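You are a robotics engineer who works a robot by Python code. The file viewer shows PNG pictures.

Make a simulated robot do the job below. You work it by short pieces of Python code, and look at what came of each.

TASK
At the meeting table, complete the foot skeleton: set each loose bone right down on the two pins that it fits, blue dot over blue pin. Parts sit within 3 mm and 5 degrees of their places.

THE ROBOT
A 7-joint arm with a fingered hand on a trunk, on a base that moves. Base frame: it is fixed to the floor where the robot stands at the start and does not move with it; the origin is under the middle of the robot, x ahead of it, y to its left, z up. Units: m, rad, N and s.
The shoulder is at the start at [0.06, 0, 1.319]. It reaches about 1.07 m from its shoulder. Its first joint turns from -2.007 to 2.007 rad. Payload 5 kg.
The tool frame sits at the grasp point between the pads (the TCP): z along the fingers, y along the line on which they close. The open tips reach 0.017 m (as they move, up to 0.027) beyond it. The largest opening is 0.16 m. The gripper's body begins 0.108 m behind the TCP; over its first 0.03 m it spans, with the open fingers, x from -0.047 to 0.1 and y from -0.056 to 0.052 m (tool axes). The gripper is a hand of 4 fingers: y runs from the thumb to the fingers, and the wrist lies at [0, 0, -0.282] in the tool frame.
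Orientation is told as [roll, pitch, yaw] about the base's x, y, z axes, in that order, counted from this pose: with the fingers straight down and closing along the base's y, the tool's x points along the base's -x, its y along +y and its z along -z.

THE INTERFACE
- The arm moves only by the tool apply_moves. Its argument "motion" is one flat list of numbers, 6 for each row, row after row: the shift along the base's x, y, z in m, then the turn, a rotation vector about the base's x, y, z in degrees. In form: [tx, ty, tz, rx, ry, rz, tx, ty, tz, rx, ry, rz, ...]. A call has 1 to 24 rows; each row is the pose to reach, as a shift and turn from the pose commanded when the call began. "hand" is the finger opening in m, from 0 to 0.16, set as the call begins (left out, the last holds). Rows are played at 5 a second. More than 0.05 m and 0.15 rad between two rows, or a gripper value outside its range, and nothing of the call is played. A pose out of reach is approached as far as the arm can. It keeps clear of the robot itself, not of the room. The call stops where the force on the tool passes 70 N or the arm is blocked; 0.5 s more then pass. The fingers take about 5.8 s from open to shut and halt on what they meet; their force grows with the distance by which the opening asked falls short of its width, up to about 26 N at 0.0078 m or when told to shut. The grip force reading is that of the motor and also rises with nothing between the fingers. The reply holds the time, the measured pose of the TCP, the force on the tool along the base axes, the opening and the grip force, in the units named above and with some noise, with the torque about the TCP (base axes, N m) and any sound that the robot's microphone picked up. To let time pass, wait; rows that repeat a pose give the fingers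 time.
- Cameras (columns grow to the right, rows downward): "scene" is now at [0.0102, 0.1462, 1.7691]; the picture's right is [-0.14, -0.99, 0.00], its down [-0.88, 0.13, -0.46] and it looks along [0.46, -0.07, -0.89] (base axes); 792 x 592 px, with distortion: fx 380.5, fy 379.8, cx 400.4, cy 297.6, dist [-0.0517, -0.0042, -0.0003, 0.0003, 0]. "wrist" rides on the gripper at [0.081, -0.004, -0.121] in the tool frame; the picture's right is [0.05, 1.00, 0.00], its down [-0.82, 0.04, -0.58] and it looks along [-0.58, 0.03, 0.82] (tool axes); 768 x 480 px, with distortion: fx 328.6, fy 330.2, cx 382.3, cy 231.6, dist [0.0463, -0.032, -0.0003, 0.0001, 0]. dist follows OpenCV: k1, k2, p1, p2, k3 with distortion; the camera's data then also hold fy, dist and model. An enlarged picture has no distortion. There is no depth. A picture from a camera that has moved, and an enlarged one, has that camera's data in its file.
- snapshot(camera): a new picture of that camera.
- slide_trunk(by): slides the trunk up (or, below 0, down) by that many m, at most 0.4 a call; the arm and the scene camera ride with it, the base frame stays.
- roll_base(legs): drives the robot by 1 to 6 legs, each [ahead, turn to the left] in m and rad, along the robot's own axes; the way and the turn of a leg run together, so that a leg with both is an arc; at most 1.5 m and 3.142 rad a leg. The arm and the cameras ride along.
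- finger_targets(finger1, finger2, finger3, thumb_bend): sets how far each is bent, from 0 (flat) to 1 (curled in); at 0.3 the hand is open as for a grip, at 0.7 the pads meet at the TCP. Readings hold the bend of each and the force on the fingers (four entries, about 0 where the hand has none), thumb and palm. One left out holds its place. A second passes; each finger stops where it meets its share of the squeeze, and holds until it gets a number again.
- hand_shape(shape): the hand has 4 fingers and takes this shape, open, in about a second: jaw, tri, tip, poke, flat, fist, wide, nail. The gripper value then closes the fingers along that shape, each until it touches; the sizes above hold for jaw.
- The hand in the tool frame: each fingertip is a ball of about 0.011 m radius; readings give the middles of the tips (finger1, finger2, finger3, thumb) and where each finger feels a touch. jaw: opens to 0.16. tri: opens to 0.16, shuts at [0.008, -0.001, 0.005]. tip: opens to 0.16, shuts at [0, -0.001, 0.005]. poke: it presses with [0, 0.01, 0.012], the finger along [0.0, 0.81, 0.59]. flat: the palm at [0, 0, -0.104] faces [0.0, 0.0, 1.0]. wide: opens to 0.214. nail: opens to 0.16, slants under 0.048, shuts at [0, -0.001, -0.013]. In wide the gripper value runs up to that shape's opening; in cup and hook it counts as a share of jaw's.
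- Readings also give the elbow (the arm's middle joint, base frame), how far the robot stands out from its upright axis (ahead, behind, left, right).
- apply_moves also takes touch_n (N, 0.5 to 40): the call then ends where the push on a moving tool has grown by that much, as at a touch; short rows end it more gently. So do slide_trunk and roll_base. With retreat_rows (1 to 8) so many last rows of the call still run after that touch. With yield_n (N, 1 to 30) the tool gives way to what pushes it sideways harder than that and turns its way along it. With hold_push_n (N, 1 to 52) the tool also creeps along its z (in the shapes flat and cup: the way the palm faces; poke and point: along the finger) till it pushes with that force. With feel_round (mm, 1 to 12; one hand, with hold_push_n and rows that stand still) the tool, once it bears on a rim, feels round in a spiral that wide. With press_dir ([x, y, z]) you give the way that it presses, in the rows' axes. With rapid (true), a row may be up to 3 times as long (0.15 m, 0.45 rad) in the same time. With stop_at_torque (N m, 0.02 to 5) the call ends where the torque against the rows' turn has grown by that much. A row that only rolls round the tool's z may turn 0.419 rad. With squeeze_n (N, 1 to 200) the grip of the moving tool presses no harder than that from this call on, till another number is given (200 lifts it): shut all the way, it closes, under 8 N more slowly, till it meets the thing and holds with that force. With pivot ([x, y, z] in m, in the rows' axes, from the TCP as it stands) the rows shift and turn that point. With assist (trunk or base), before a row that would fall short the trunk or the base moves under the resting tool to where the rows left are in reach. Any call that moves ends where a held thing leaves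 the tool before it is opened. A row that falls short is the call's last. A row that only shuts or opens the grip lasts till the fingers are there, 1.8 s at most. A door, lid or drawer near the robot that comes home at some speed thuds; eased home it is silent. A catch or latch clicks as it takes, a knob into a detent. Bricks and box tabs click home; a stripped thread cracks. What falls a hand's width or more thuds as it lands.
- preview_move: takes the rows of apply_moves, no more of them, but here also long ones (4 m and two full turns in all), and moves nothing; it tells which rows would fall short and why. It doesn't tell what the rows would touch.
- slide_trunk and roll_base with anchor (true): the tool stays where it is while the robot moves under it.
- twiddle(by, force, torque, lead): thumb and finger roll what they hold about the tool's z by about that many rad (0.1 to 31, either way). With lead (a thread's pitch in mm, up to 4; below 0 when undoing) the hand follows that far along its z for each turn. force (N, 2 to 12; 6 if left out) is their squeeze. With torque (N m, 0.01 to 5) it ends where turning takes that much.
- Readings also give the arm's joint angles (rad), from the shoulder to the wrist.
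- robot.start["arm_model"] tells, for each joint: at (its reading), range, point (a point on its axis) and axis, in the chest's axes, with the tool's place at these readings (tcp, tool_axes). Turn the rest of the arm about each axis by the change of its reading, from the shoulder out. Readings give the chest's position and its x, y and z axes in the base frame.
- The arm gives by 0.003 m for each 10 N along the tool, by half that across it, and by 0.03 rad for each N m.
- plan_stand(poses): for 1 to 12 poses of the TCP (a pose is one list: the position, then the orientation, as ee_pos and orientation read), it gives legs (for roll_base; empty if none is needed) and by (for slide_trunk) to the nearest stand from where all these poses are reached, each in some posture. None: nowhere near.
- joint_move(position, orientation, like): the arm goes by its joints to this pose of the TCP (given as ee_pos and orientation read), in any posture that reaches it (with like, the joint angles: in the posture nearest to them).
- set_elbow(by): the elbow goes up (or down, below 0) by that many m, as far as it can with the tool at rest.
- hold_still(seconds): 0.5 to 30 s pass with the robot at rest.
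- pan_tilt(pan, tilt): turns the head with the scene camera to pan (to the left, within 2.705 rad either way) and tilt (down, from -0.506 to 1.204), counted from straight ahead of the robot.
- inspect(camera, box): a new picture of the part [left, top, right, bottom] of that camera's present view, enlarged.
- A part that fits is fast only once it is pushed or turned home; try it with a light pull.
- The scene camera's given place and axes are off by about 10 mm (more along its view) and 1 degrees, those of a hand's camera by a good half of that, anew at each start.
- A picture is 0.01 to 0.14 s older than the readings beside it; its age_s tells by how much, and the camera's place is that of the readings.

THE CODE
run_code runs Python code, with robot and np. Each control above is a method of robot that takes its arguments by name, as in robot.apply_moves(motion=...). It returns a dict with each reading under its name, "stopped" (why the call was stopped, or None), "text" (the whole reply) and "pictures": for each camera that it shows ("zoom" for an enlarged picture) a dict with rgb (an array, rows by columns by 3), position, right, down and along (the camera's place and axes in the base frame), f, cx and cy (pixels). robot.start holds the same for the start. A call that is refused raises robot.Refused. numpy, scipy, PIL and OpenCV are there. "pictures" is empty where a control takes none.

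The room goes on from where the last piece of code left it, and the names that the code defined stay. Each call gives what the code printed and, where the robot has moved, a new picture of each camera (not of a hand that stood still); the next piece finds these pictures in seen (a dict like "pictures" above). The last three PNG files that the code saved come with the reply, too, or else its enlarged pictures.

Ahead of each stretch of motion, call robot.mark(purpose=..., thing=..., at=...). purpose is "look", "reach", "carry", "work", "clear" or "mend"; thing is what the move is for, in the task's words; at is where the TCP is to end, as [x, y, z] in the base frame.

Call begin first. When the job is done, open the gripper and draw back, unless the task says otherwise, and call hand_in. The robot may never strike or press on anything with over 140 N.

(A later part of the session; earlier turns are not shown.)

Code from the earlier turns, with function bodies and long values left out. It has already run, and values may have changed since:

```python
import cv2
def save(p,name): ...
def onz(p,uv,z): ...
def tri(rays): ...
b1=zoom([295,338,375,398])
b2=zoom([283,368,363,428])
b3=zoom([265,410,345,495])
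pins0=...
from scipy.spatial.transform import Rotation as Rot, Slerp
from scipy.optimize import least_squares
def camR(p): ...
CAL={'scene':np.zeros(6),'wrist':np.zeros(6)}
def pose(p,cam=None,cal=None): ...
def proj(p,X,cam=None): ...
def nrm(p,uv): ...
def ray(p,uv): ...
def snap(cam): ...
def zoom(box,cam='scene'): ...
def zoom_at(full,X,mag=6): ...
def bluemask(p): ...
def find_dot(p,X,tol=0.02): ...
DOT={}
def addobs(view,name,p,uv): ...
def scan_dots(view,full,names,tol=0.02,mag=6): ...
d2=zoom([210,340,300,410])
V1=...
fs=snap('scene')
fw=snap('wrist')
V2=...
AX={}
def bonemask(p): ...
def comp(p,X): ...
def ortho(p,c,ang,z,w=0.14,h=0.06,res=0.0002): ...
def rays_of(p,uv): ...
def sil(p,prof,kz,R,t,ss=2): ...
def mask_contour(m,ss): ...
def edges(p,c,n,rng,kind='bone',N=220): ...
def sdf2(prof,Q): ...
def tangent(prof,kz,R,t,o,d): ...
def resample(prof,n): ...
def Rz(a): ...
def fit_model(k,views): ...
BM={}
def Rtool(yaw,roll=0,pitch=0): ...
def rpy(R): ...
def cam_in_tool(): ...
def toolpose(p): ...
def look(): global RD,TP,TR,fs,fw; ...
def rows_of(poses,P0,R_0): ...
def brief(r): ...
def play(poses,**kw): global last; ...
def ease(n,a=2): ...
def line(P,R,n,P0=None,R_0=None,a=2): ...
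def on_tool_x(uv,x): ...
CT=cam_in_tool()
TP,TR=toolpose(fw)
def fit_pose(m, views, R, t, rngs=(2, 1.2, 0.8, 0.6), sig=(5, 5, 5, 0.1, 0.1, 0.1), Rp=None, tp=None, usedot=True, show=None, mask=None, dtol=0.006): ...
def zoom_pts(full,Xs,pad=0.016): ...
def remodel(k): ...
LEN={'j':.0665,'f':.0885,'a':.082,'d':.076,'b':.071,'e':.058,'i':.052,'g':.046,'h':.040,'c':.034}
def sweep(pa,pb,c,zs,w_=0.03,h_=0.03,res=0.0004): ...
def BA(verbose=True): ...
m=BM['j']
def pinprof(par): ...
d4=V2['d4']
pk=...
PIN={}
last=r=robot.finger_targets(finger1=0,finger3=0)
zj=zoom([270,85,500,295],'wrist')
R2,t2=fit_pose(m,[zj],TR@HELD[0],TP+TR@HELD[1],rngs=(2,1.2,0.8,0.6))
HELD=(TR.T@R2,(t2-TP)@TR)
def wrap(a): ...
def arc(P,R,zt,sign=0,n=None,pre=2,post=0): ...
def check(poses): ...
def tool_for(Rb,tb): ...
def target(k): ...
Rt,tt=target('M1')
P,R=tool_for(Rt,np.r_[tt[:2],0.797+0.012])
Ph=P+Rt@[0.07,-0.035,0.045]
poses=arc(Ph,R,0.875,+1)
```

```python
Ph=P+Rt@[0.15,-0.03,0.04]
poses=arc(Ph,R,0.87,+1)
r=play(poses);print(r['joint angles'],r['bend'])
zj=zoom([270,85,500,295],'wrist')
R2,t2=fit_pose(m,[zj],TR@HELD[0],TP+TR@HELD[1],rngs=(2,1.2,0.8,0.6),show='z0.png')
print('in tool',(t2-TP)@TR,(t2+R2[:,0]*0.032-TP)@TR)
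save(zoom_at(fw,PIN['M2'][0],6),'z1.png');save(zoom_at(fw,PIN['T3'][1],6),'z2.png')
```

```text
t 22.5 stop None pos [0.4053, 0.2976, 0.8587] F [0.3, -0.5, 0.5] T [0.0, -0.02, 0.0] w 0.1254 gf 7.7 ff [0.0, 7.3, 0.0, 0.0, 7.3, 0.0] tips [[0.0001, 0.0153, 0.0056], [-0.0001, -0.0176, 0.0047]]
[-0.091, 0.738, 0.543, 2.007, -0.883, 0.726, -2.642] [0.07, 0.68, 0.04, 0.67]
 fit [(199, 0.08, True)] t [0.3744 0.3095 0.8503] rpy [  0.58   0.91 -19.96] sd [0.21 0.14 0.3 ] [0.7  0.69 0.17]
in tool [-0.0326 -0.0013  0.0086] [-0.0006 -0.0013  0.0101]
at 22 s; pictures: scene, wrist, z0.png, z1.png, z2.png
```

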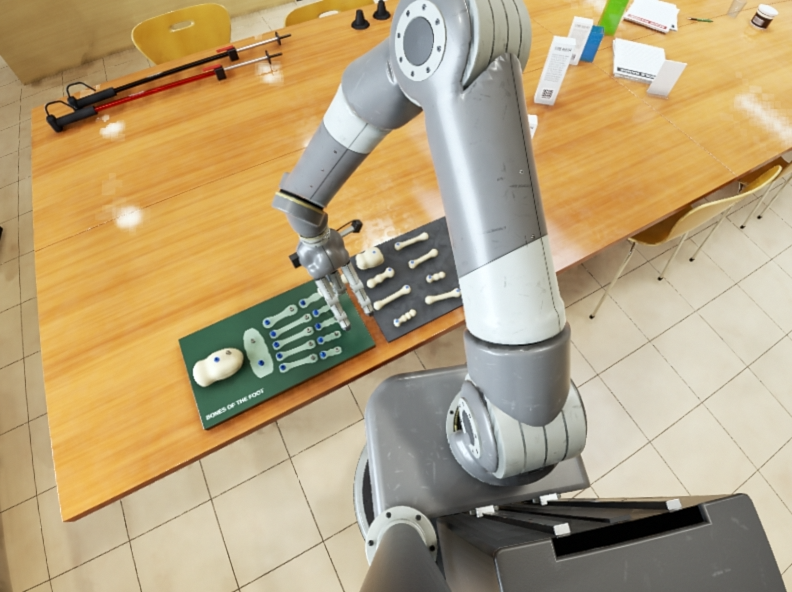

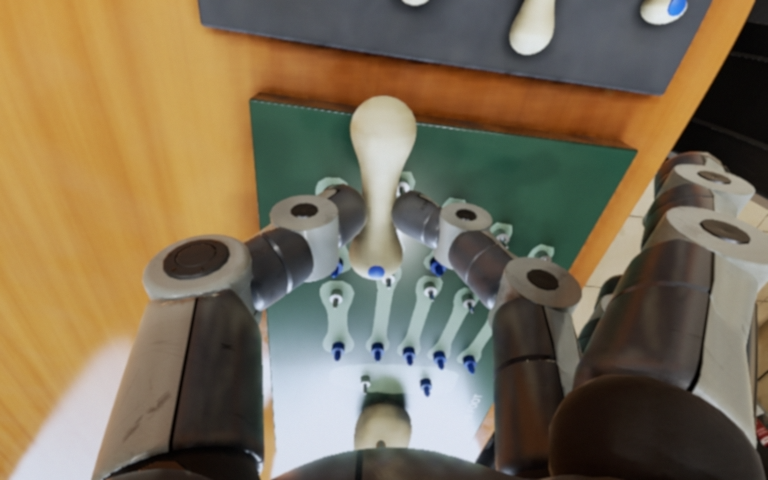

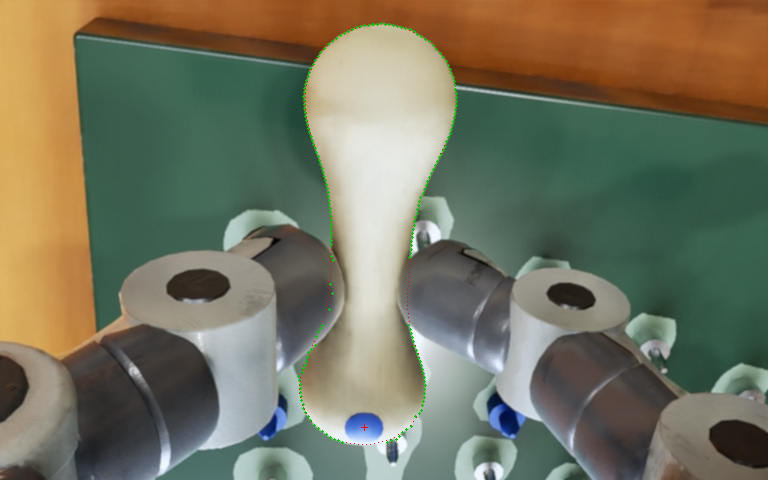

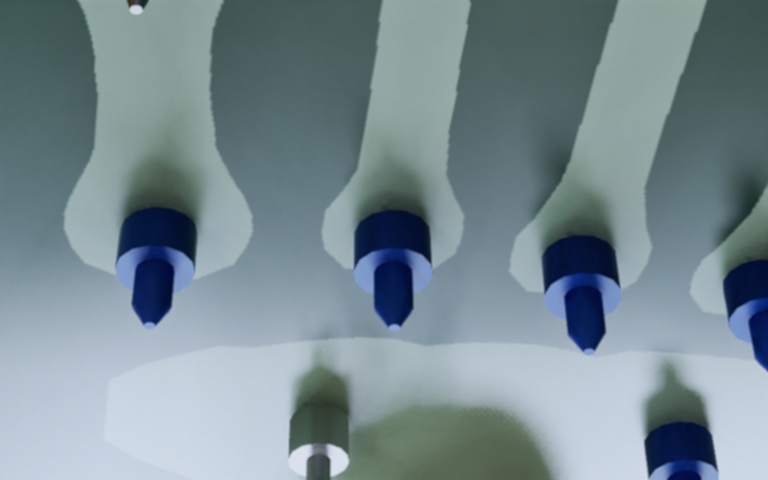

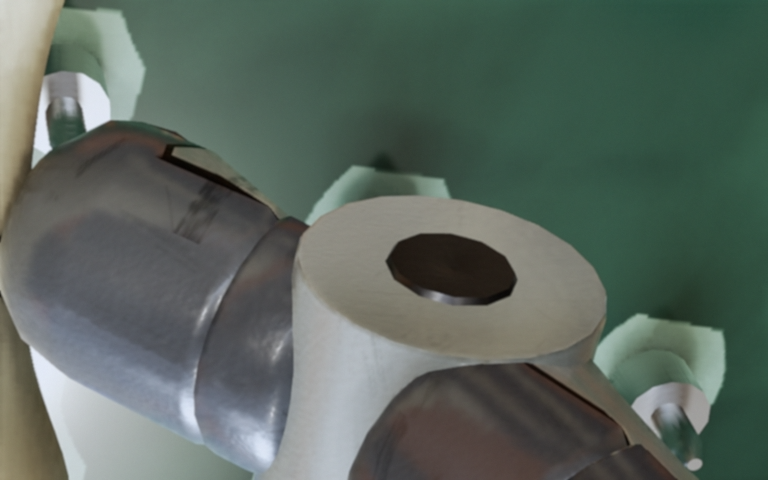

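```python
def rev_mask(p,prof,X,box,ss=4):
    x0,y0,w_,h_=box;th=np.linspace(0,2*np.pi,32,endpoint=False);prof=np.array(prof)
    L=np.stack([prof[:,1:]*np.cos(th),prof[:,1:]*np.sin(th),np.repeat(prof[:,:1],32,1)],-1)
    uv=proj(p,L.reshape(-1,3)+X).reshape(len(prof),32,2)-[x0,y0]
    m=np.zeros((h_*ss,w_*ss),np.uint8);U=np.round(((uv+.5)*ss-.5)*16).astype(np.int32)
    for i in range(len(prof)-1): cv2.fillConvexPoly(m,cv2.convexHull(U[i:i+2].reshape(-1,2)),255,shift=4)
    return cv2.resize(m,(w_,h_),interpolation=cv2.INTER_AREA).astype(np.float32)/255
HC=0.007;LP=0.010
def find_pin(p,X,blue,tol=0.003,hc=None,lp=None):
    hc=hc or HC;lp=lp or LP
    o,Rc=pose(p);sc=p['f']/((X-o)@Rc[:,2]);H,W=p['rgb'].shape[:2]
    uv=proj(p,np.array([X-[0,0,hc],X,X+[0,0,lp]]));pad=np.array([[0.0078],[0.0078],[0.003]])*sc
    lo=np.floor((uv-pad).min(0)).astype(int);hi=np.ceil((uv+pad).max(0)).astype(int);k=int(tol*sc)+2
    if (lo<0).any() or hi[0]>W or hi[1]>H: return None
    box=(*lo,*(hi-lo));im=cv2.copyMakeBorder(p['rgb'],k,k,k,k,cv2.BORDER_REPLICATE)[lo[1]:hi[1]+2*k,lo[0]:hi[0]+2*k];im=cv2.GaussianBlur(im.astype(np.float32),(0,0),0.7)
    if blue:
        T=rev_mask(p,[[-hc,.006],[0,.006],[0,.003],[lp-.0035,.003],[lp,.001]],X,box);M=np.ones_like(T)
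        F=np.clip(((im[...,2]-im[...,1])/(im[...,2]+im[...,1]+25)-0.03)/0.14,0,1)
    else:
        T=rev_mask(p,[[-1e-5,.005],[0,.005]],X,box);M=(rev_mask(p,[[0,.0026],[lp,.0026]],X,box)<0.1)&(rev_mask(p,[[-1e-5,.0072],[0,.0072]],X,box)>0.5);M=M.astype(np.float32)
        F=np.clip(((im[...,0]+im[...,2])/2-im[...,1])/(im[...,1]+10),-0.07,0.0)*10+im[...,0]/255*0.7
    C=cv2.matchTemplate(F.astype(np.float32),T,cv2.TM_CCOEFF_NORMED,mask=M);C=np.nan_to_num(C,nan=0,posinf=0,neginf=0);j,i=np.unravel_index(C.argmax(),C.shape)
    if min(i,j)==0 or max(i,j)==2*k: return None
    sub=lambda a,b,c:0.5*(a-c)/min(a-2*b+c,-1e-9)
    d=np.array([i+sub(*C[j,i-1:i+2])-k,j+sub(*C[j-1:j+2,i])-k])
    return uv[1]+d,float(C[j,i]),d/sc*1000
zz=zoom_at(fw,PIN['M2'][0],6)
for hc in [0.006,0.007,0.008]:
    print(hc,[round(find_pin(zz,np.r_[PIN['M2'][0][:2],0.7975],True,hc=hc,lp=lp)[1],4) for lp in [0.009,0.010,0.011,0.012]])
for k,(p,ub,us) in pins0.items():
    z=0.7978 if k!='TAL' else 0.833
    DOT[k+'b']=onz(p,ub,z);DOT[k+'s']=onz(p,us,z)
DOT['TALb']=tri([ray(b3,(303,340.5)),ray(d2,(262,300))])[0];DOT['TALs']=tri([ray(b3,(325,255)),ray(d2,(344,247))])[0];print(DOT['TALb'],DOT['TALs'])
PN=[k+c for k in pins0 for c in 'bs' if k!='TAL']
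def pins_in(pics,names,tol=0.003,thr=(0.93,0.85)):
    out={}
    for n in names:
        for p in pics:
            f=find_pin(p,DOT[n],n[-1]=='b',tol)
            if f is not None and f[1]>thr[n[-1]=='s'] and n not in out: out[n]=(p,*f)
    return out
def add_pins(view,found):
    for n,(p,uv,c,d) in found.items(): addobs(view,n,p,uv)
    print(view,{n:(round(v[2],2),np.round(v[3],1).tolist()) for n,v in found.items()})
add_pins('s0',pins_in([b1,b2,b3],PN));add_pins('s1',pins_in([V1['d3'],V1['d4'],d2],PN));add_pins('s2',pins_in([V2['d3'],V2['d4'],V2['d2']],PN))
def wrist_pins(names,tol=0.003,mag=5,full=None):
    out={};full=full or fw
    for n in names:
        z=zoom_at(full,DOT[n],mag)
        if z is not None: out.update(pins_in([z],[n],tol))
    return out
F5=wrist_pins([n for n in PN if n[0]=='M' or n[:3]=='TAR'],0.004);add_pins('w5',F5)
e=BA()
for k in pins0:
    B,S=DOT[k+'b'],DOT[k+'s'];d=S-B;print(k,B,S,'L %.1f ang %.2f'%(np.linalg.norm(d[:2])*1000,np.degrees(np.arctan2(d[1],d[0]))))
save(zoom_at(fw,DOT['M1s'],6),'z0.png')
```

```text
0.006 [0.9408, 0.9651, 0.9545, 0.931]
Traceback (most recent call last):
  File "code25", line 30, in <module>
    print(hc,[round(find_pin(zz,np.r_[PIN['M2'][0][:2],0.7975],True,hc=hc,lp=lp)[1],4) for lp in [0.009,0.010,0.011,0.012]])
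                    ~~~~~~~~~~~~~~~~~~~~~~~~~~~~~~~~~~~~~~~~~~~~~~~~~~~~~~~~~~~~^^^
TypeError: 'NoneType' object is not subscriptable
at 22 s; pictures: 133_zoom.png
```

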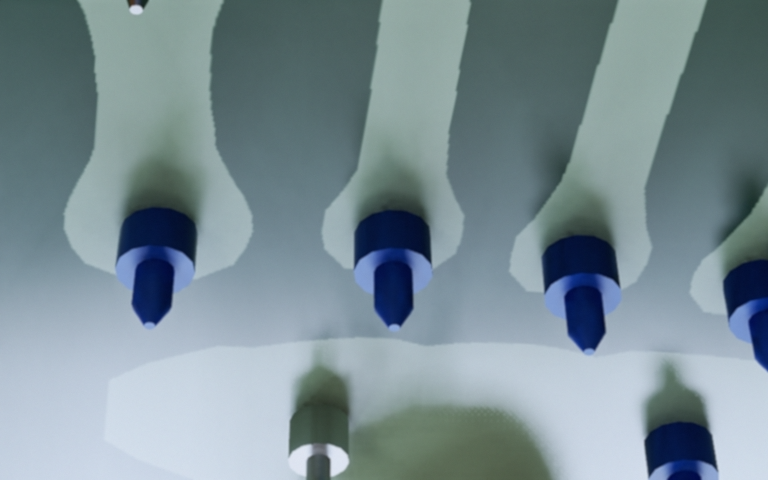

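```python
for hc in [0.006,0.007,0.008]:
    print(hc,[round(find_pin(zz,np.r_[PIN['M2'][0][:2],0.7975],True,0.006,hc=hc,lp=lp)[1],4) for lp in [0.008,0.009,0.010,0.011]])
for k,(p,ub,us) in pins0.items():
    z=0.7978 if k!='TAL' else 0.833
    DOT[k+'b']=onz(p,ub,z);DOT[k+'s']=onz(p,us,z)
DOT['TALb']=tri([ray(b3,(303,340.5)),ray(d2,(262,300))])[0];DOT['TALs']=tri([ray(b3,(325,255)),ray(d2,(344,247))])[0];print(DOT['TALb'],DOT['TALs'])
PN=[k+c for k in pins0 for c in 'bs' if k!='TAL']
def pins_in(pics,names,tol=0.003,thr=(0.93,0.85)):
    out={}
    for n in names:
        for p in pics:
            f=find_pin(p,DOT[n],n[-1]=='b',tol)
            if f is not None and f[1]>thr[n[-1]=='s'] and n not in out: out[n]=(p,*f)
    return out
def add_pins(view,found):
    for n,(p,uv,c,d) in found.items(): addobs(view,n,p,uv)
    print(view,{n:(round(v[2],2),np.round(v[3],1).tolist()) for n,v in found.items()})
add_pins('s0',pins_in([b1,b2,b3],PN));add_pins('s1',pins_in([V1['d3'],V1['d4'],d2],PN));add_pins('s2',pins_in([V2['d3'],V2['d4'],V2['d2']],PN))
def wrist_pins(names,tol=0.003,mag=5,full=None):
    out={};full=full or fw
    for n in names:
        z=zoom_at(full,DOT[n],mag)
        if z is not None: out.update(pins_in([z],[n],tol))
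    return out
F5=wrist_pins([n for n in PN if n[0]=='M' or n[:3]=='TAR'],0.006);add_pins('w5',F5)
e=BA()
for k in pins0:
    B,S=DOT[k+'b'],DOT[k+'s'];d=S-B;print(k,B,S,'L %.1f ang %.2f'%(np.linalg.norm(d[:2])*1000,np.degrees(np.arctan2(d[1],d[0]))))
save(zoom_at(fw,DOT['M1s'],6),'z0.png')
```

```text
0.006 [0.9084, 0.9408, 0.9651, 0.9545]
0.007 [0.9385, 0.9675, 0.964, 0.9411]
0.008 [0.9476, 0.952, 0.9325, 0.9105]
[0.1062 0.3858 0.8374] [0.1327 0.3778 0.8383]
s0 {'T1b': (0.98, [-0.7, -0.5]), 'T1s': (0.96, [-0.2, -0.5]), 'T2b': (0.98, [-0.6, -0.7]), 'T2s': (0.96, [-0.1, -0.4]), 'T3b': (0.98, [-0.5, -0.5]), 'T3s': (0.97, [-0.3, -0.3]), 'T4b': (0.98, [-0.3, -0.3]), 'T4s': (0.97, [-0.2, -0.3]), 'T5b': (0.98, [-0.4, -0.3]), 'T5s': (0.96, [-0.1, -0.3]), 'M1b': (0.98, [-0.7, -0.5]), 'M1s': (0.96, [-0.3, -0.2]), 'M2b': (0.98, [-0.6, -0.5]), 'M2s': (0.95, [-0.2, -0.1]), 'M3b': (0.98, [-0.7, -0.3]), 'M3s': (0.95, [-0.1, -0.4]), 'M4b': (0.98, [-0.6, -0.3]), 'M4s': (0.96, [-0.1, -0.2]), 'M5b': (0.97, [-0.4, -0.3]), 'M5s': (0.96, [-0.0, -0.3]), 'TARb': (0.98, [-0.8, -0.3]), 'TARs': (0.92, [-0.1, -0.3])}
s1 {'T1b': (0.97, [-0.9, -0.0]), 'T1s': (0.93, [-0.7, 0.2]), 'T2b': (0.98, [-0.7, -0.2]), 'T2s': (0.94, [-0.7, 0.3]), 'T3b': (0.98, [-0.9, 0.1]), 'T3s': (0.93, [-0.9, 0.3]), 'T4b': (0.97, [-0.9, 0.3]), 'T4s': (0.92, [-0.9, 0.2]), 'T5b': (0.97, [-1.0, 0.2]), 'T5s': (0.93, [-0.9, 0.4]), 'M1b': (0.97, [-0.9, -0.1]), 'M1s': (0.91, [-1.0, 0.3]), 'M2b': (0.98, [-0.9, -0.0]), 'M2s': (0.92, [-1.0, 0.5]), 'M3b': (0.98, [-1.1, -0.0]), 'M3s': (0.92, [-0.8, 0.3]), 'M4b': (0.98, [-1.0, 0.1]), 'M4s': (0.91, [-1.0, 0.4]), 'M5b': (0.98, [-1.0, 0.2]), 'M5s': (0.92, [-0.9, 0.4]), 'TARb': (0.98, [-1.2, 0.1]), 'TARs': (0.88, [-1.0, 0.6])}
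s2 {'T1b': (0.97, [-0.7, -0.5]), 'T1s': (0.94, [-0.4, -0.3]), 'T2b': (0.98, [-0.5, -0.6]), 'T2s': (0.94, [-0.4, -0.1]), 'T3b': (0.98, [-0.6, -0.4]), 'T3s': (0.95, [-0.7, -0.2]), 'T4b': (0.98, [-0.7, -0.3]), 'T4s': (0.95, [-0.6, -0.3]), 'T5b': (0.97, [-0.7, -0.3]), 'T5s': (0.94, [-0.6, -0.1]), 'M1b': (0.97, [-0.6, -0.5]), 'M1s': (0.9, [-0.7, -0.2]), 'M2b': (0.98, [-0.7, -0.3]), 'M2s': (0.92, [-0.8, -0.0]), 'M3b': (0.98, [-0.9, -0.4]), 'M3s': (0.92, [-0.6, -0.2]), 'M4b': (0.98, [-0.8, -0.2]), 'M4s': (0.93, [-0.7, -0.1]), 'M5b': (0.98, [-0.8, -0.1]), 'M5s': (0.92, [-0.6, -0.1]), 'TARb': (0.98, [-1.0, -0.2]), 'TARs': (0.86, [-0.7, 0.2])}
w5 {'M1b': (0.96, [1.0, 2.8]), 'M1s': (0.95, [1.6, 3.7]), 'M2b': (0.96, [0.8, 2.9]), 'M3b': (0.96, [0.5, 3.1]), 'M3s': (0.93, [1.0, 3.7]), 'M4b': (0.97, [0.5, 3.0]), 'M4s': (0.95, [0.7, 3.7]), 'M5b': (0.98, [0.4, 3.2]), 'TARb': (0.94, [0.6, 2.8])}
scene [ -3.29  10.18 -10.82   4.88   4.36   2.05] [1.78 1.37 2.25 1.25 2.13 3.48]
wrist [-0.11  4.21 -6.16  2.46  1.6  -3.43] [0.68 1.18 0.86 1.73 2.76 3.18] rms 0.047 gap res [-0.0905 -0.106 ] cam in tool [ 0.0814 -0.0038 -0.1282]
s0 34 rms 0.05 max 0.13 [ 0.25  0.18 -0.1  -0.1   0.23 -0.08]
s1 34 rms 0.05 max 0.14 [-0.1  -0.13 -0.01  0.15 -0.06 -0.05]
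s2 34 rms 0.04 max 0.10 [-0.15 -0.02  0.09 -0.05 -0.16  0.14]
w0 3 rms 0.08 max 0.15 [-0.24  0.12  0.15 -0.28  0.12 -0.09]
w1 8 rms 0.05 max 0.13 [-0.21 -0.27  0.34  0.68 -0.18  0.18]
w2 6 rms 0.03 max 0.09 [-0.45  0.08 -0.75 -0.3  -0.09 -0.02]
w3 4 rms 0.05 max 0.10 [ 0.18  0.14  1.34  0.04  0.04 -0.04]
w4 3 rms 0.02 max 0.02 [ 0.88  0.22 -0.38 -0.08  0.16 -0.09]
w5 9 rms 0.03 max 0.08 [-0.07 -0.27 -0.43  0.02 -0.06  0.05]
T1 [0.3374 0.3524 0.7989] [0.3923 0.3331 0.7993] L 58.2 ang -19.43
T2 [0.3372 0.3078 0.7989] [0.3854 0.2879 0.7993] L 52.2 ang -22.45
T3 [0.3137 0.278  0.7991] [0.3553 0.2578 0.7995] L 46.2 ang -25.96
T4 [0.2902 0.2491 0.7992] [0.3252 0.2293 0.7997] L 40.2 ang -29.41
T5 [0.2671 0.2197 0.7995] [0.2957 0.2009 0.7997] L 34.2 ang -33.37
M1 [0.2449 0.3852 0.7989] [0.3074 0.3631 0.7995] L 66.3 ang -19.52
M2 [0.2327 0.3512 0.7989] [0.3142 0.3174 0.7994] L 88.3 ang -22.50
M3 [0.2175 0.3251 0.799 ] [0.2914 0.2891 0.7994] L 82.3 ang -25.98
M4 [0.2022 0.299  0.799 ] [0.2687 0.2615 0.7993] L 76.3 ang -29.45
M5 [0.1871 0.273  0.799 ] [0.2464 0.2335 0.7998] L 71.3 ang -33.61
TAR [0.1639 0.321  0.7989] [0.1898 0.3775 0.7993] L 62.2 ang 65.36
TAL [0.1062 0.3858 0.8374] [0.1327 0.3778 0.8383] L 27.7 ang -16.64
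at 22 s; pictures: z0.png
```

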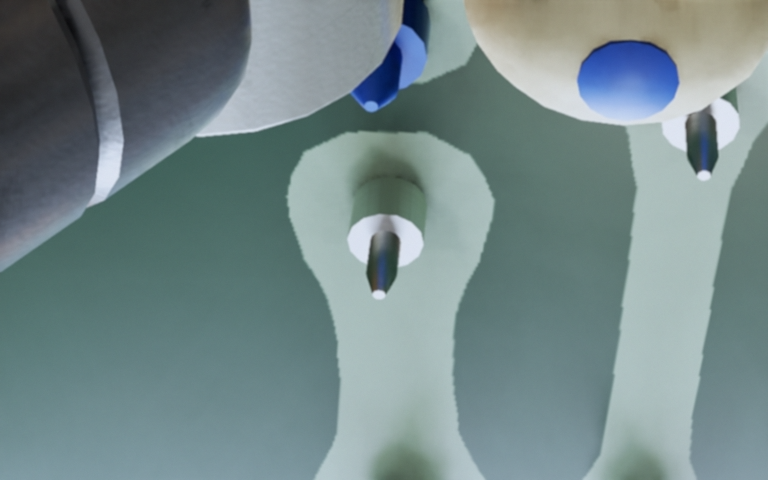

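```python
LP=0.0095
def camtool(cal): return CT[0]+CT[1]@cal[:3],CT[1]@Rot.from_rotvec(cal[3:]).as_matrix()
o1,C1=camtool(np.array([-0.86,6.38,-4.3,2.35,5.74,-6.43])/1000);o2,C2=camtool(CAL['wrist'])
HELD=(C2@C1.T@HELD[0],o2+C2@C1.T@(HELD[1]-o1));print(HELD[1])
for k in AX: remodel(k)
m=BM['j']
def inhand(k,show='z0.png',sig=(1,1,0.4,0.05,0.008,0.05),rngs=(2,1.2,0.8,0.6),update=True):
    global HELD,zh
    m=BM[k];Rb,tb=TR@HELD[0],TP+TR@HELD[1]
    zh=zoom_pts(fw,[tb,tb+Rb[:,0]*LEN[k]],0.02)
    R2,t2=fit_pose(m,[zh],Rb,tb,rngs=rngs,sig=sig,show=show)
    print(' in-hand change mm',np.round((t2-tb)@Rb*1000,2),'deg',np.round(Rot.from_matrix(Rb.T@R2).as_rotvec(degrees=True),2),'in tool',(t2-TP)@TR)
    if update: HELD=(TR.T@R2,(t2-TP)@TR)
    return R2,t2
FREE=list(PN)
def board_fit(found,c):
    ns=list(found);X=np.array([DOT[n] for n in ns]);rs=[ray(found[n][0],found[n][1]) for n in ns]
    def T(x,X): return (X-c)@Rz(x[3]).T+c+x[:3]
    def res(x): return np.r_[np.concatenate([np.cross(Y-o,d) for Y,(o,d) in zip(T(x,X),rs)])/0.00015,x[:2]/0.005,x[2]/0.0007,x[3]/0.004]
    so=least_squares(res,np.zeros(4),loss='soft_l1',x_scale=0.001);e=np.linalg.norm(so.fun[:-4].reshape(-1,3),axis=1)*0.15
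    print(' board shift mm',np.round(so.x[:3]*1000,2),'deg %.2f'%np.degrees(so.x[3]),{n:round(float(v),2) for n,v in zip(ns,e)})
    return lambda X:T(so.x,np.array(X))
def target(k,T=lambda X:X):
    B,S=T(DOT[k+'b']),T(DOT[k+'s']);d=S-B;return Rz(np.arctan2(d[1],d[0])),np.r_[B[:2],(B[2]+S[2])/2]
LEN.update(j=.066,f=.088)
inhand('j',None)
Rt,tt=target('M1');P,R=tool_for(Rt,tt+[0,0,0.012+0.0095+0.004]);print(P,rpy(R))
poses=arc(P,R,TP[2],pre=0,post=1,n=7)
r=play(poses)
Rb,tb=inhand('j')
found=wrist_pins(FREE,0.003);T=board_fit(found,DOT['M1b']);Rt,tt=target('M1',T)
def err(k,Rb,tb,Rt,tt,ax):
    for s_ in (0,LEN[k]): print(' hole-pin (along,side,up) mm',np.round(((tb+Rb@[s_,0,-ax])-(tt+Rt@[s_,0,0]))@Rt*1000,2))
    print(' rpy err',np.round(Rot.from_matrix(Rt.T@Rb).as_euler('xyz',degrees=True),2))
err('j',Rb,tb,Rt,tt,0.012)
save(zoom_pts(fs,[tt,tt+Rt[:,0]*0.066],0.05),'z1.png')
```

```text
[-0.0295 -0.0014  0.0081]
a t [0.6233 0.271  0.7851] rpy [  0.    0.4 -27.3] kz 1.05 dot [ 0.  -1.7 13.3] med 0.18
b t [0.5991 0.2049 0.7853] rpy [  0.    0.2 -20.5] kz 1.02 dot [ 0.  -1.3 13.3] med 0.14
c t [0.5915 0.1423 0.7845] rpy [  0.    0.1 -32.5] kz 1.04 dot [ 0.  -1.3 12. ] med 0.14
d t [0.5997 0.0613 0.787 ] rpy [ -0.   -0.2 143.8] kz 1.03 dot [ 0.   0.2 11.2] med 0.16
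e t [0.5433 0.2369 0.787 ] rpy [ -0.   -0.3 162.6] kz 1.03 dot [ 0.   1.1 15. ] med 0.15
f t [0.5301 0.1709 0.7849] rpy [ -0.   -0.2 159.6] kz 1.06 dot [ 0.   1.1 13.6] med 0.16
g t [0.4397 0.134  0.785 ] rpy [  0.    0.2 -18.4] kz 1.04 dot [ 0.  -0.6 11.6] med 0.15
h t [0.749  0.1108 0.7874] rpy [ -0.    1.1 139.5] kz 0.91 dot [ 0.  -0.4  8.8] med 0.25
i t [0.7436 0.0637 0.787 ] rpy [ -0.    2.3 144.1] kz 1.06 dot [ 0.  -0.1  9.2] med 0.23
j t [0.713  0.0306 0.791 ] rpy [  -0.     1.7 -112.4] kz 1.02 dot [ 0.   0.1 13.6] med 0.10
 fit [(190, 0.08, True)] t [0.3773 0.3086 0.8509] rpy [  1.12   0.25 -20.17] sd [0.18 0.14 0.24] [0.72 0.35 0.17]
 in-hand change mm [0.01 0.09 0.05] deg [0.51 0.15 0.01] in tool [-0.0295 -0.0015  0.0081]
[0.2722 0.3747 0.8339] [  2.7381   1.9613 160.9011]
t 24.4 stop None pos [0.2723, 0.3727, 0.832] F [0.6, -0.4, -0.7] T [-0.01, 0.02, 0.04] w 0.1254 gf 7.2 ff [0.0, 7.4, 0.0, 0.1, 7.3, 0.0] tips [[0.0001, 0.0153, 0.0056], [-0.0001, -0.0176, 0.0047]]
 fit [(187, 0.07, True)] t [0.2452 0.3822 0.8234] rpy [  0.12  -0.02 -19.61] sd [0.16 0.14 0.23] [0.72 0.34 0.17]
 in-hand change mm [-0.06 -0.02 -0.07] deg [ 0.16  0.07 -0.02] in tool [-0.0296 -0.0014  0.0082]
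 board shift mm [-0.16 -1.6  -1.17] deg 0.09 {'T1b': 0.08, 'T3b': 0.08, 'T4b': 0.06, 'T5b': 0.23, 'T5s': 0.4, 'M2s': 0.08, 'M3s': 0.09, 'M4b': 0.19, 'M4s': 0.1, 'M5b': 0.23, 'M5s': 0.47, 'TARs': 0.06}
 hole-pin (along,side,up) mm [ 0.94 -1.22 13.33]
 hole-pin (along,side,up) mm [ 0.94 -1.43 13.36]
 rpy err [ 0.12 -0.02 -0.18]
at 24 s; pictures: scene, wrist, z0.png, z1.png
```

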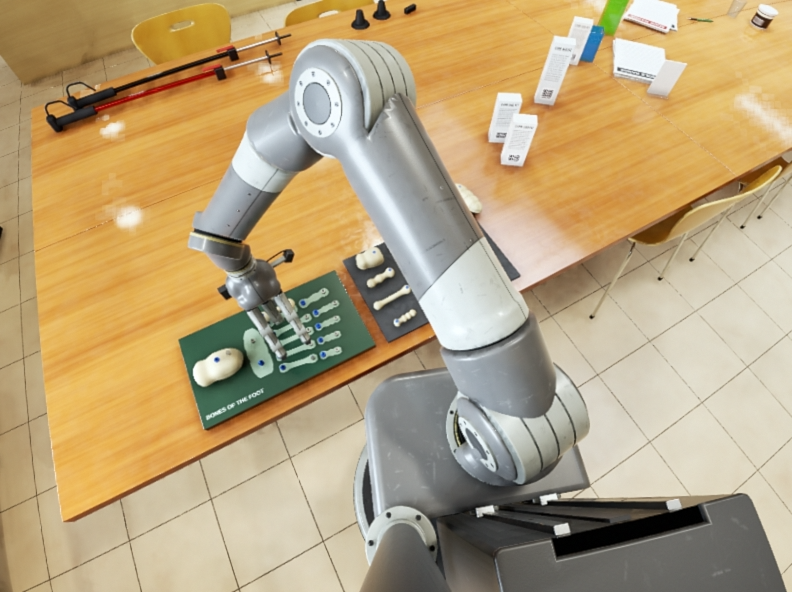

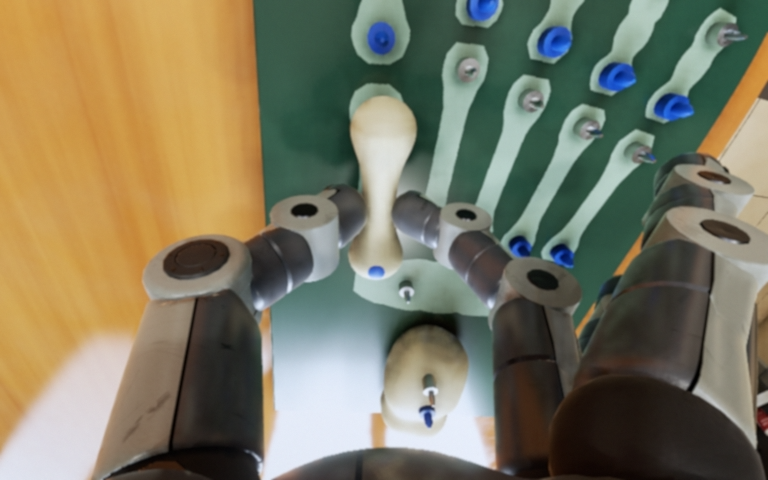

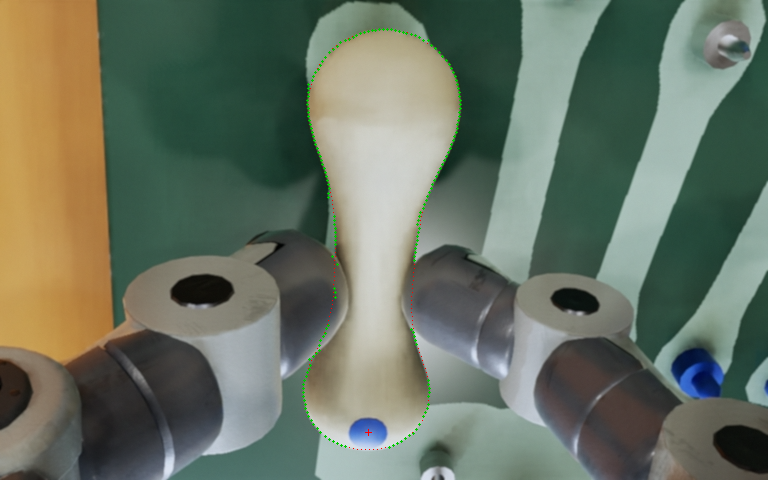

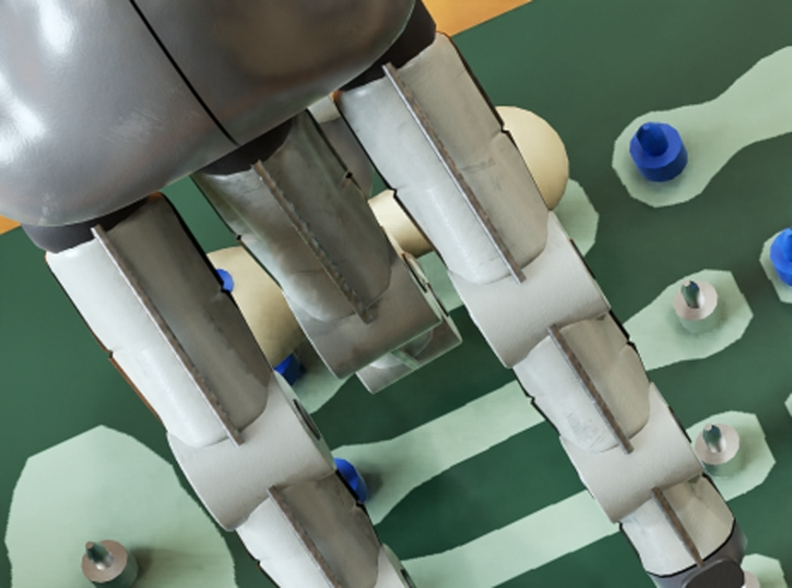

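```python
def recal(verbose=False):
    global HELD
    o1,C1=camtool(CAL['wrist']);BA(verbose);o2,C2=camtool(CAL['wrist'])
    HELD=(C2@C1.T@HELD[0],o2+C2@C1.T@(HELD[1]-o1))
found={n:v for n,v in found.items() if n not in('T5s','M5s')}
add_pins('w6',found);recal(True)
Rb,tb=inhand('j',None);T=board_fit(found,DOT['M1b']);Rt,tt=target('M1',T);err('j',Rb,tb,Rt,tt,0.012)
def lower(Rt,tt,ax,extra=0.002,touch=4,step=0.001):
    P1,R=tool_for(Rt,tt+[0,0,ax+LP+0.0015]);n=int(np.ceil((LP+0.0015+extra)/step))
    return play(line(P1,R,max(2,int(np.linalg.norm(P1-TP)/0.004)+1),a=0)+[(P1-[0,0,step*i],R) for i in range(1,n+1)],touch_n=touch)
robot.mark(purpose='carry',thing='loose bone (first metatarsal)',at=list(tool_for(Rt,tt+[0,0,0.012])[0]))
r=lower(Rt,tt,0.012)
print([l for l in r['text'].split('\n') if l.startswith(('touch','sound','heard'))])
Rb,tb=inhand('j')
found=wrist_pins(FREE,0.003);T=board_fit(found,DOT['M1b']);Rt,tt=target('M1',T);err('j',Rb,tb,Rt,tt,0.012)
save(zoom_pts(fs,[tt,tt+Rt[:,0]*0.066],0.05),'z1.png')
```

```text
w6 {'T1b': (0.99, [1.4, -0.5]), 'T3b': (0.99, [1.0, -0.6]), 'T4b': (0.99, [0.8, -0.8]), 'T5b': (0.99, [0.5, -1.0]), 'M2s': (0.95, [1.2, -0.6]), 'M3s': (0.91, [1.1, -0.8]), 'M4b': (0.96, [1.3, -0.9]), 'M4s': (0.92, [1.0, -0.8]), 'M5b': (0.99, [1.2, -0.9]), 'TARs': (0.97, [1.6, -1.1])}
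scene [ -2.22  10.86 -10.55   5.39   3.21  -0.68] [1.5  1.31 1.98 1.21 1.83 2.89]
wrist [-0.24  4.89 -5.84  2.54  2.93 -5.85] [0.63 1.1  0.75 1.67 2.32 2.64] rms 0.048 gap res [-0.0079 -0.0898] cam in tool [ 0.0806 -0.0039 -0.1283]
s0 34 rms 0.06 max 0.15 [ 0.35  0.12 -0.03 -0.02  0.29 -0.05]
s1 34 rms 0.05 max 0.17 [-0.16 -0.08 -0.05  0.11 -0.1  -0.07]
s2 34 rms 0.04 max 0.11 [-0.19 -0.01  0.05 -0.07 -0.18  0.12]
w0 3 rms 0.08 max 0.17 [-0.34  0.23  0.28 -0.36  0.07 -0.07]
w1 8 rms 0.06 max 0.13 [-0.03 -0.23  0.4   0.67 -0.11  0.08]
w2 6 rms 0.03 max 0.09 [-0.3   0.11 -0.68 -0.32 -0.04 -0.07]
w3 4 rms 0.05 max 0.10 [ 0.13  0.01  1.35  0.07  0.04 -0.04]
w4 3 rms 0.02 max 0.02 [ 0.83  0.07 -0.38 -0.04  0.16 -0.08]
w5 9 rms 0.03 max 0.08 [ 0.33 -0.72 -0.33  0.1   0.12 -0.04]
w6 10 rms 0.03 max 0.06 [-0.54  0.5  -0.33 -0.05 -0.21  0.21]
 fit [(190, 0.07, True)] t [0.2445 0.3823 0.8234] rpy [  0.26   0.03 -19.47] sd [0.17 0.14 0.23] [0.7  0.34 0.16]
 in-hand change mm [-0.02  0.03 -0.01] deg [ 0.12  0.05 -0.01] in tool [-0.0303 -0.0013  0.0081]
 board shift mm [ 0.04 -0.66 -0.53] deg 0.03 {'T1b': 0.01, 'T3b': 0.01, 'T4b': 0.01, 'T5b': 0.01, 'M2s': 0.01, 'M3s': 0.03, 'M4b': 0.02, 'M4s': 0.03, 'M5b': 0.04, 'TARs': 0.06}
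 hole-pin (along,side,up) mm [ 0.77 -1.25 13.02]
 hole-pin (along,side,up) mm [ 0.77 -1.42 12.98]
 rpy err [ 0.26  0.03 -0.15]
t 27.7 stop None pos [0.2732, 0.3739, 0.8179] F [-0.3, 0.4, 1.4] T [0.01, 0.03, -0.03] w 0.1253 gf 8.4 ff [0.2, 8.1, 0.0, 0.0, 8.1, 0.0] tips [[0.0001, 0.0153, 0.0056], [-0.0001, -0.0176, 0.0047]]
['touch: [-, [0.0003, 0.0074, 0.009], -, [-0.0002, -0.0093, 0.0082]]']
 fit [(186, 0.08, True)] t [0.2448 0.3859 0.8083] rpy [  0.09   0.24 -19.37] sd [0.16 0.14 0.22] [0.72 0.35 0.17]
 in-hand change mm [-0.1  -0.15 -0.06] deg [ 0.38 -0.08  0.07] in tool [-0.0304 -0.0012  0.0081]
 board shift mm [ 0.19  1.5  -0.6 ] deg 0.02 {'T1b': 0.04, 'T3b': 0.03, 'T4b': 0.08, 'T5b': 0.15, 'M2s': 0.1, 'M3s': 0.12, 'M4s': 0.05, 'M5b': 0.07, 'TARs': 0.28}
 hole-pin (along,side,up) mm [ 0.41  0.11 -2.05]
 hole-pin (along,side,up) mm [ 0.41  0.06 -2.32]
 rpy err [ 0.09  0.24 -0.05]
at 28 s; pictures: scene, wrist, z0.png, z1.png
```

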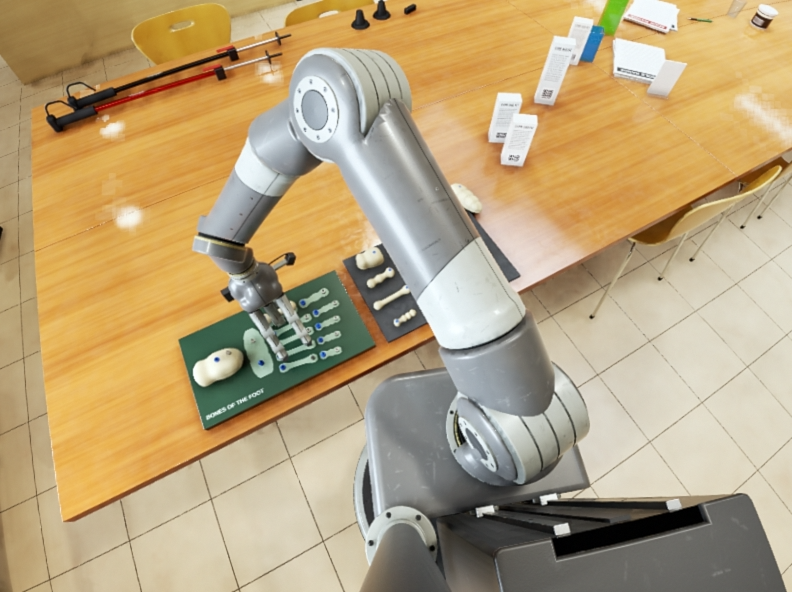

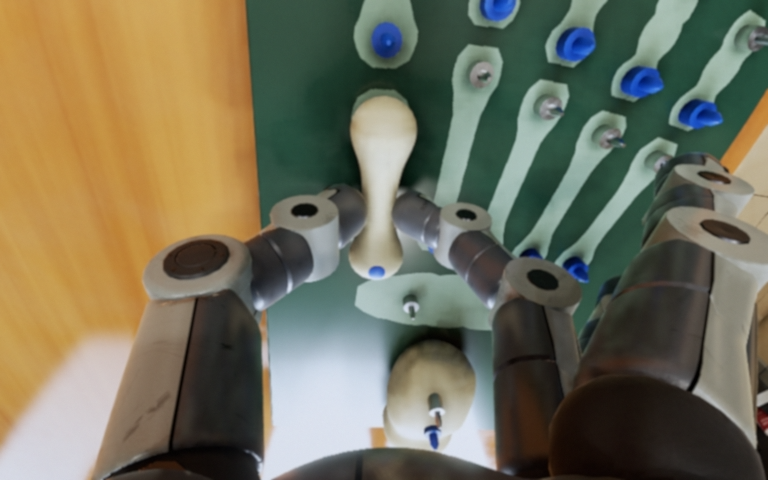

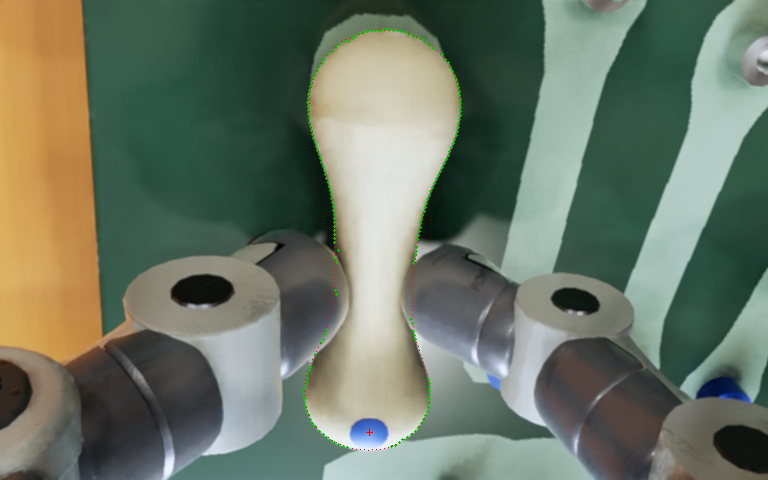

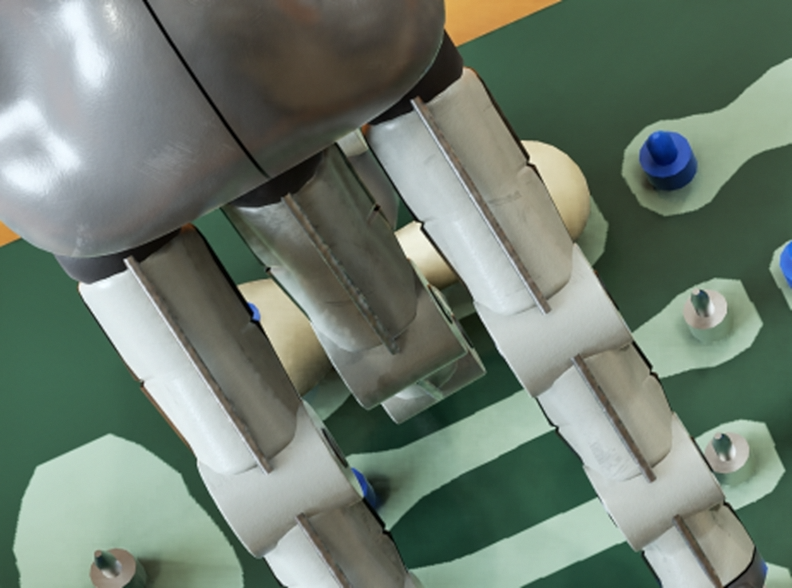

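```python
robot.mark(purpose='work',thing='loose bone (first metatarsal)',at=list(TP-[0,0,0.002]))
r=play([(TP-[0,0,0.0007*i],TR) for i in range(1,7)],touch_n=5)
print(r['text'])
Rb,tb=inhand('j')
found=wrist_pins(FREE,0.003);T=board_fit(found,DOT['M1b']);Rt,tt=target('M1',T);err('j',Rb,tb,Rt,tt,0.012)
```

```text
t 29.3 stop stopped in row 6: the force on the tool changed by as much as was asked; the commanded pose now lies on the row's line, as far along as the tool got pos [0.2732, 0.3743, 0.8177] F [0.2, -0.1, 1.9] T [-0.03, -0.02, -0.01] w 0.1321 gf 8.3 ff [0.0, 9.1, 0.0, 0.1, 8.2, 0.0] tips [[-0.0007, 0.0159, 0.0055], [-0.0007, -0.0188, 0.0026]]
time_s: 29.3
ee_pos: [0.2732, 0.3743, 0.8177]
orientation: [0.057, 0.032, 2.807]
ft_force: [0.2, -0.1, 1.9]
ft_torque: [-0.03, -0.02, -0.01]
gripper_width: 0.1321
grasp_force: 8.3
shape: fingers
bend: [0.01, 0.68, 0.02, 0.67]
finger forces: [0.0, 9.1, 0.0, 0.1, 8.2, 0.0]
fingertips: [[0.0293, 0.125, -0.0143], [-0.0007, 0.0159, 0.0055], [-0.0293, 0.1248, -0.0143], [-0.0007, -0.0188, 0.0026]]
touch: [-, [-0.0001, 0.0077, 0.0077], -, [0.0, -0.0085, 0.0084]]
joint angles: [-0.403, 0.941, 0.534, 1.742, -0.913, 0.848, -2.484]
elbow: [0.3891, 0.1524, 1.3872]
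joints allow a turn about the tool's z of: [6.283, -0.524]
trunk travel left (down, up): [-0.797, 0.193]
robot x, y, heading: [0.2468, -0.2069, 0.797]
stands out: [0.509, 0.302, 0.467, 0.345]
chest position: [0.247, -0.2063, 1.1868]
chest axes: [[0.7004, 0.7137, 0.0001], [-0.7137, 0.7004, -0.0001], [-0.0001, 0.0, 1.0]]
head pan, tilt: [-0.145, 1.089]
stopped in row 6: the force on the tool changed by as much as was asked; the commanded pose now lies on the row's line, as far along as the tool got
 fit [(179, 0.07, True)] t [0.2447 0.3861 0.8083] rpy [  0.66   0.13 -19.39] sd [0.17 0.16 0.22] [0.77 0.35 0.18]
 in-hand change mm [-0.02 -0.16  0.06] deg [ 0.56 -0.09 -0.02] in tool [-0.0305 -0.001   0.0081]
 board shift mm [ 0.17  1.51 -0.69] deg 0.02 {'T1b': 0.06, 'T3b': 0.06, 'T4b': 0.13, 'T5b': 0.21, 'M2s': 0.09, 'M3s': 0.09, 'M4s': 0.03, 'M5b': 0.13, 'M5s': 0.42, 'TARs': 0.2}
 hole-pin (along,side,up) mm [ 0.33  0.44 -2.02]
 hole-pin (along,side,up) mm [ 0.33  0.37 -2.17]
 rpy err [ 0.66  0.13 -0.06]
at 29 s; pictures: scene, wrist, z0.png
```

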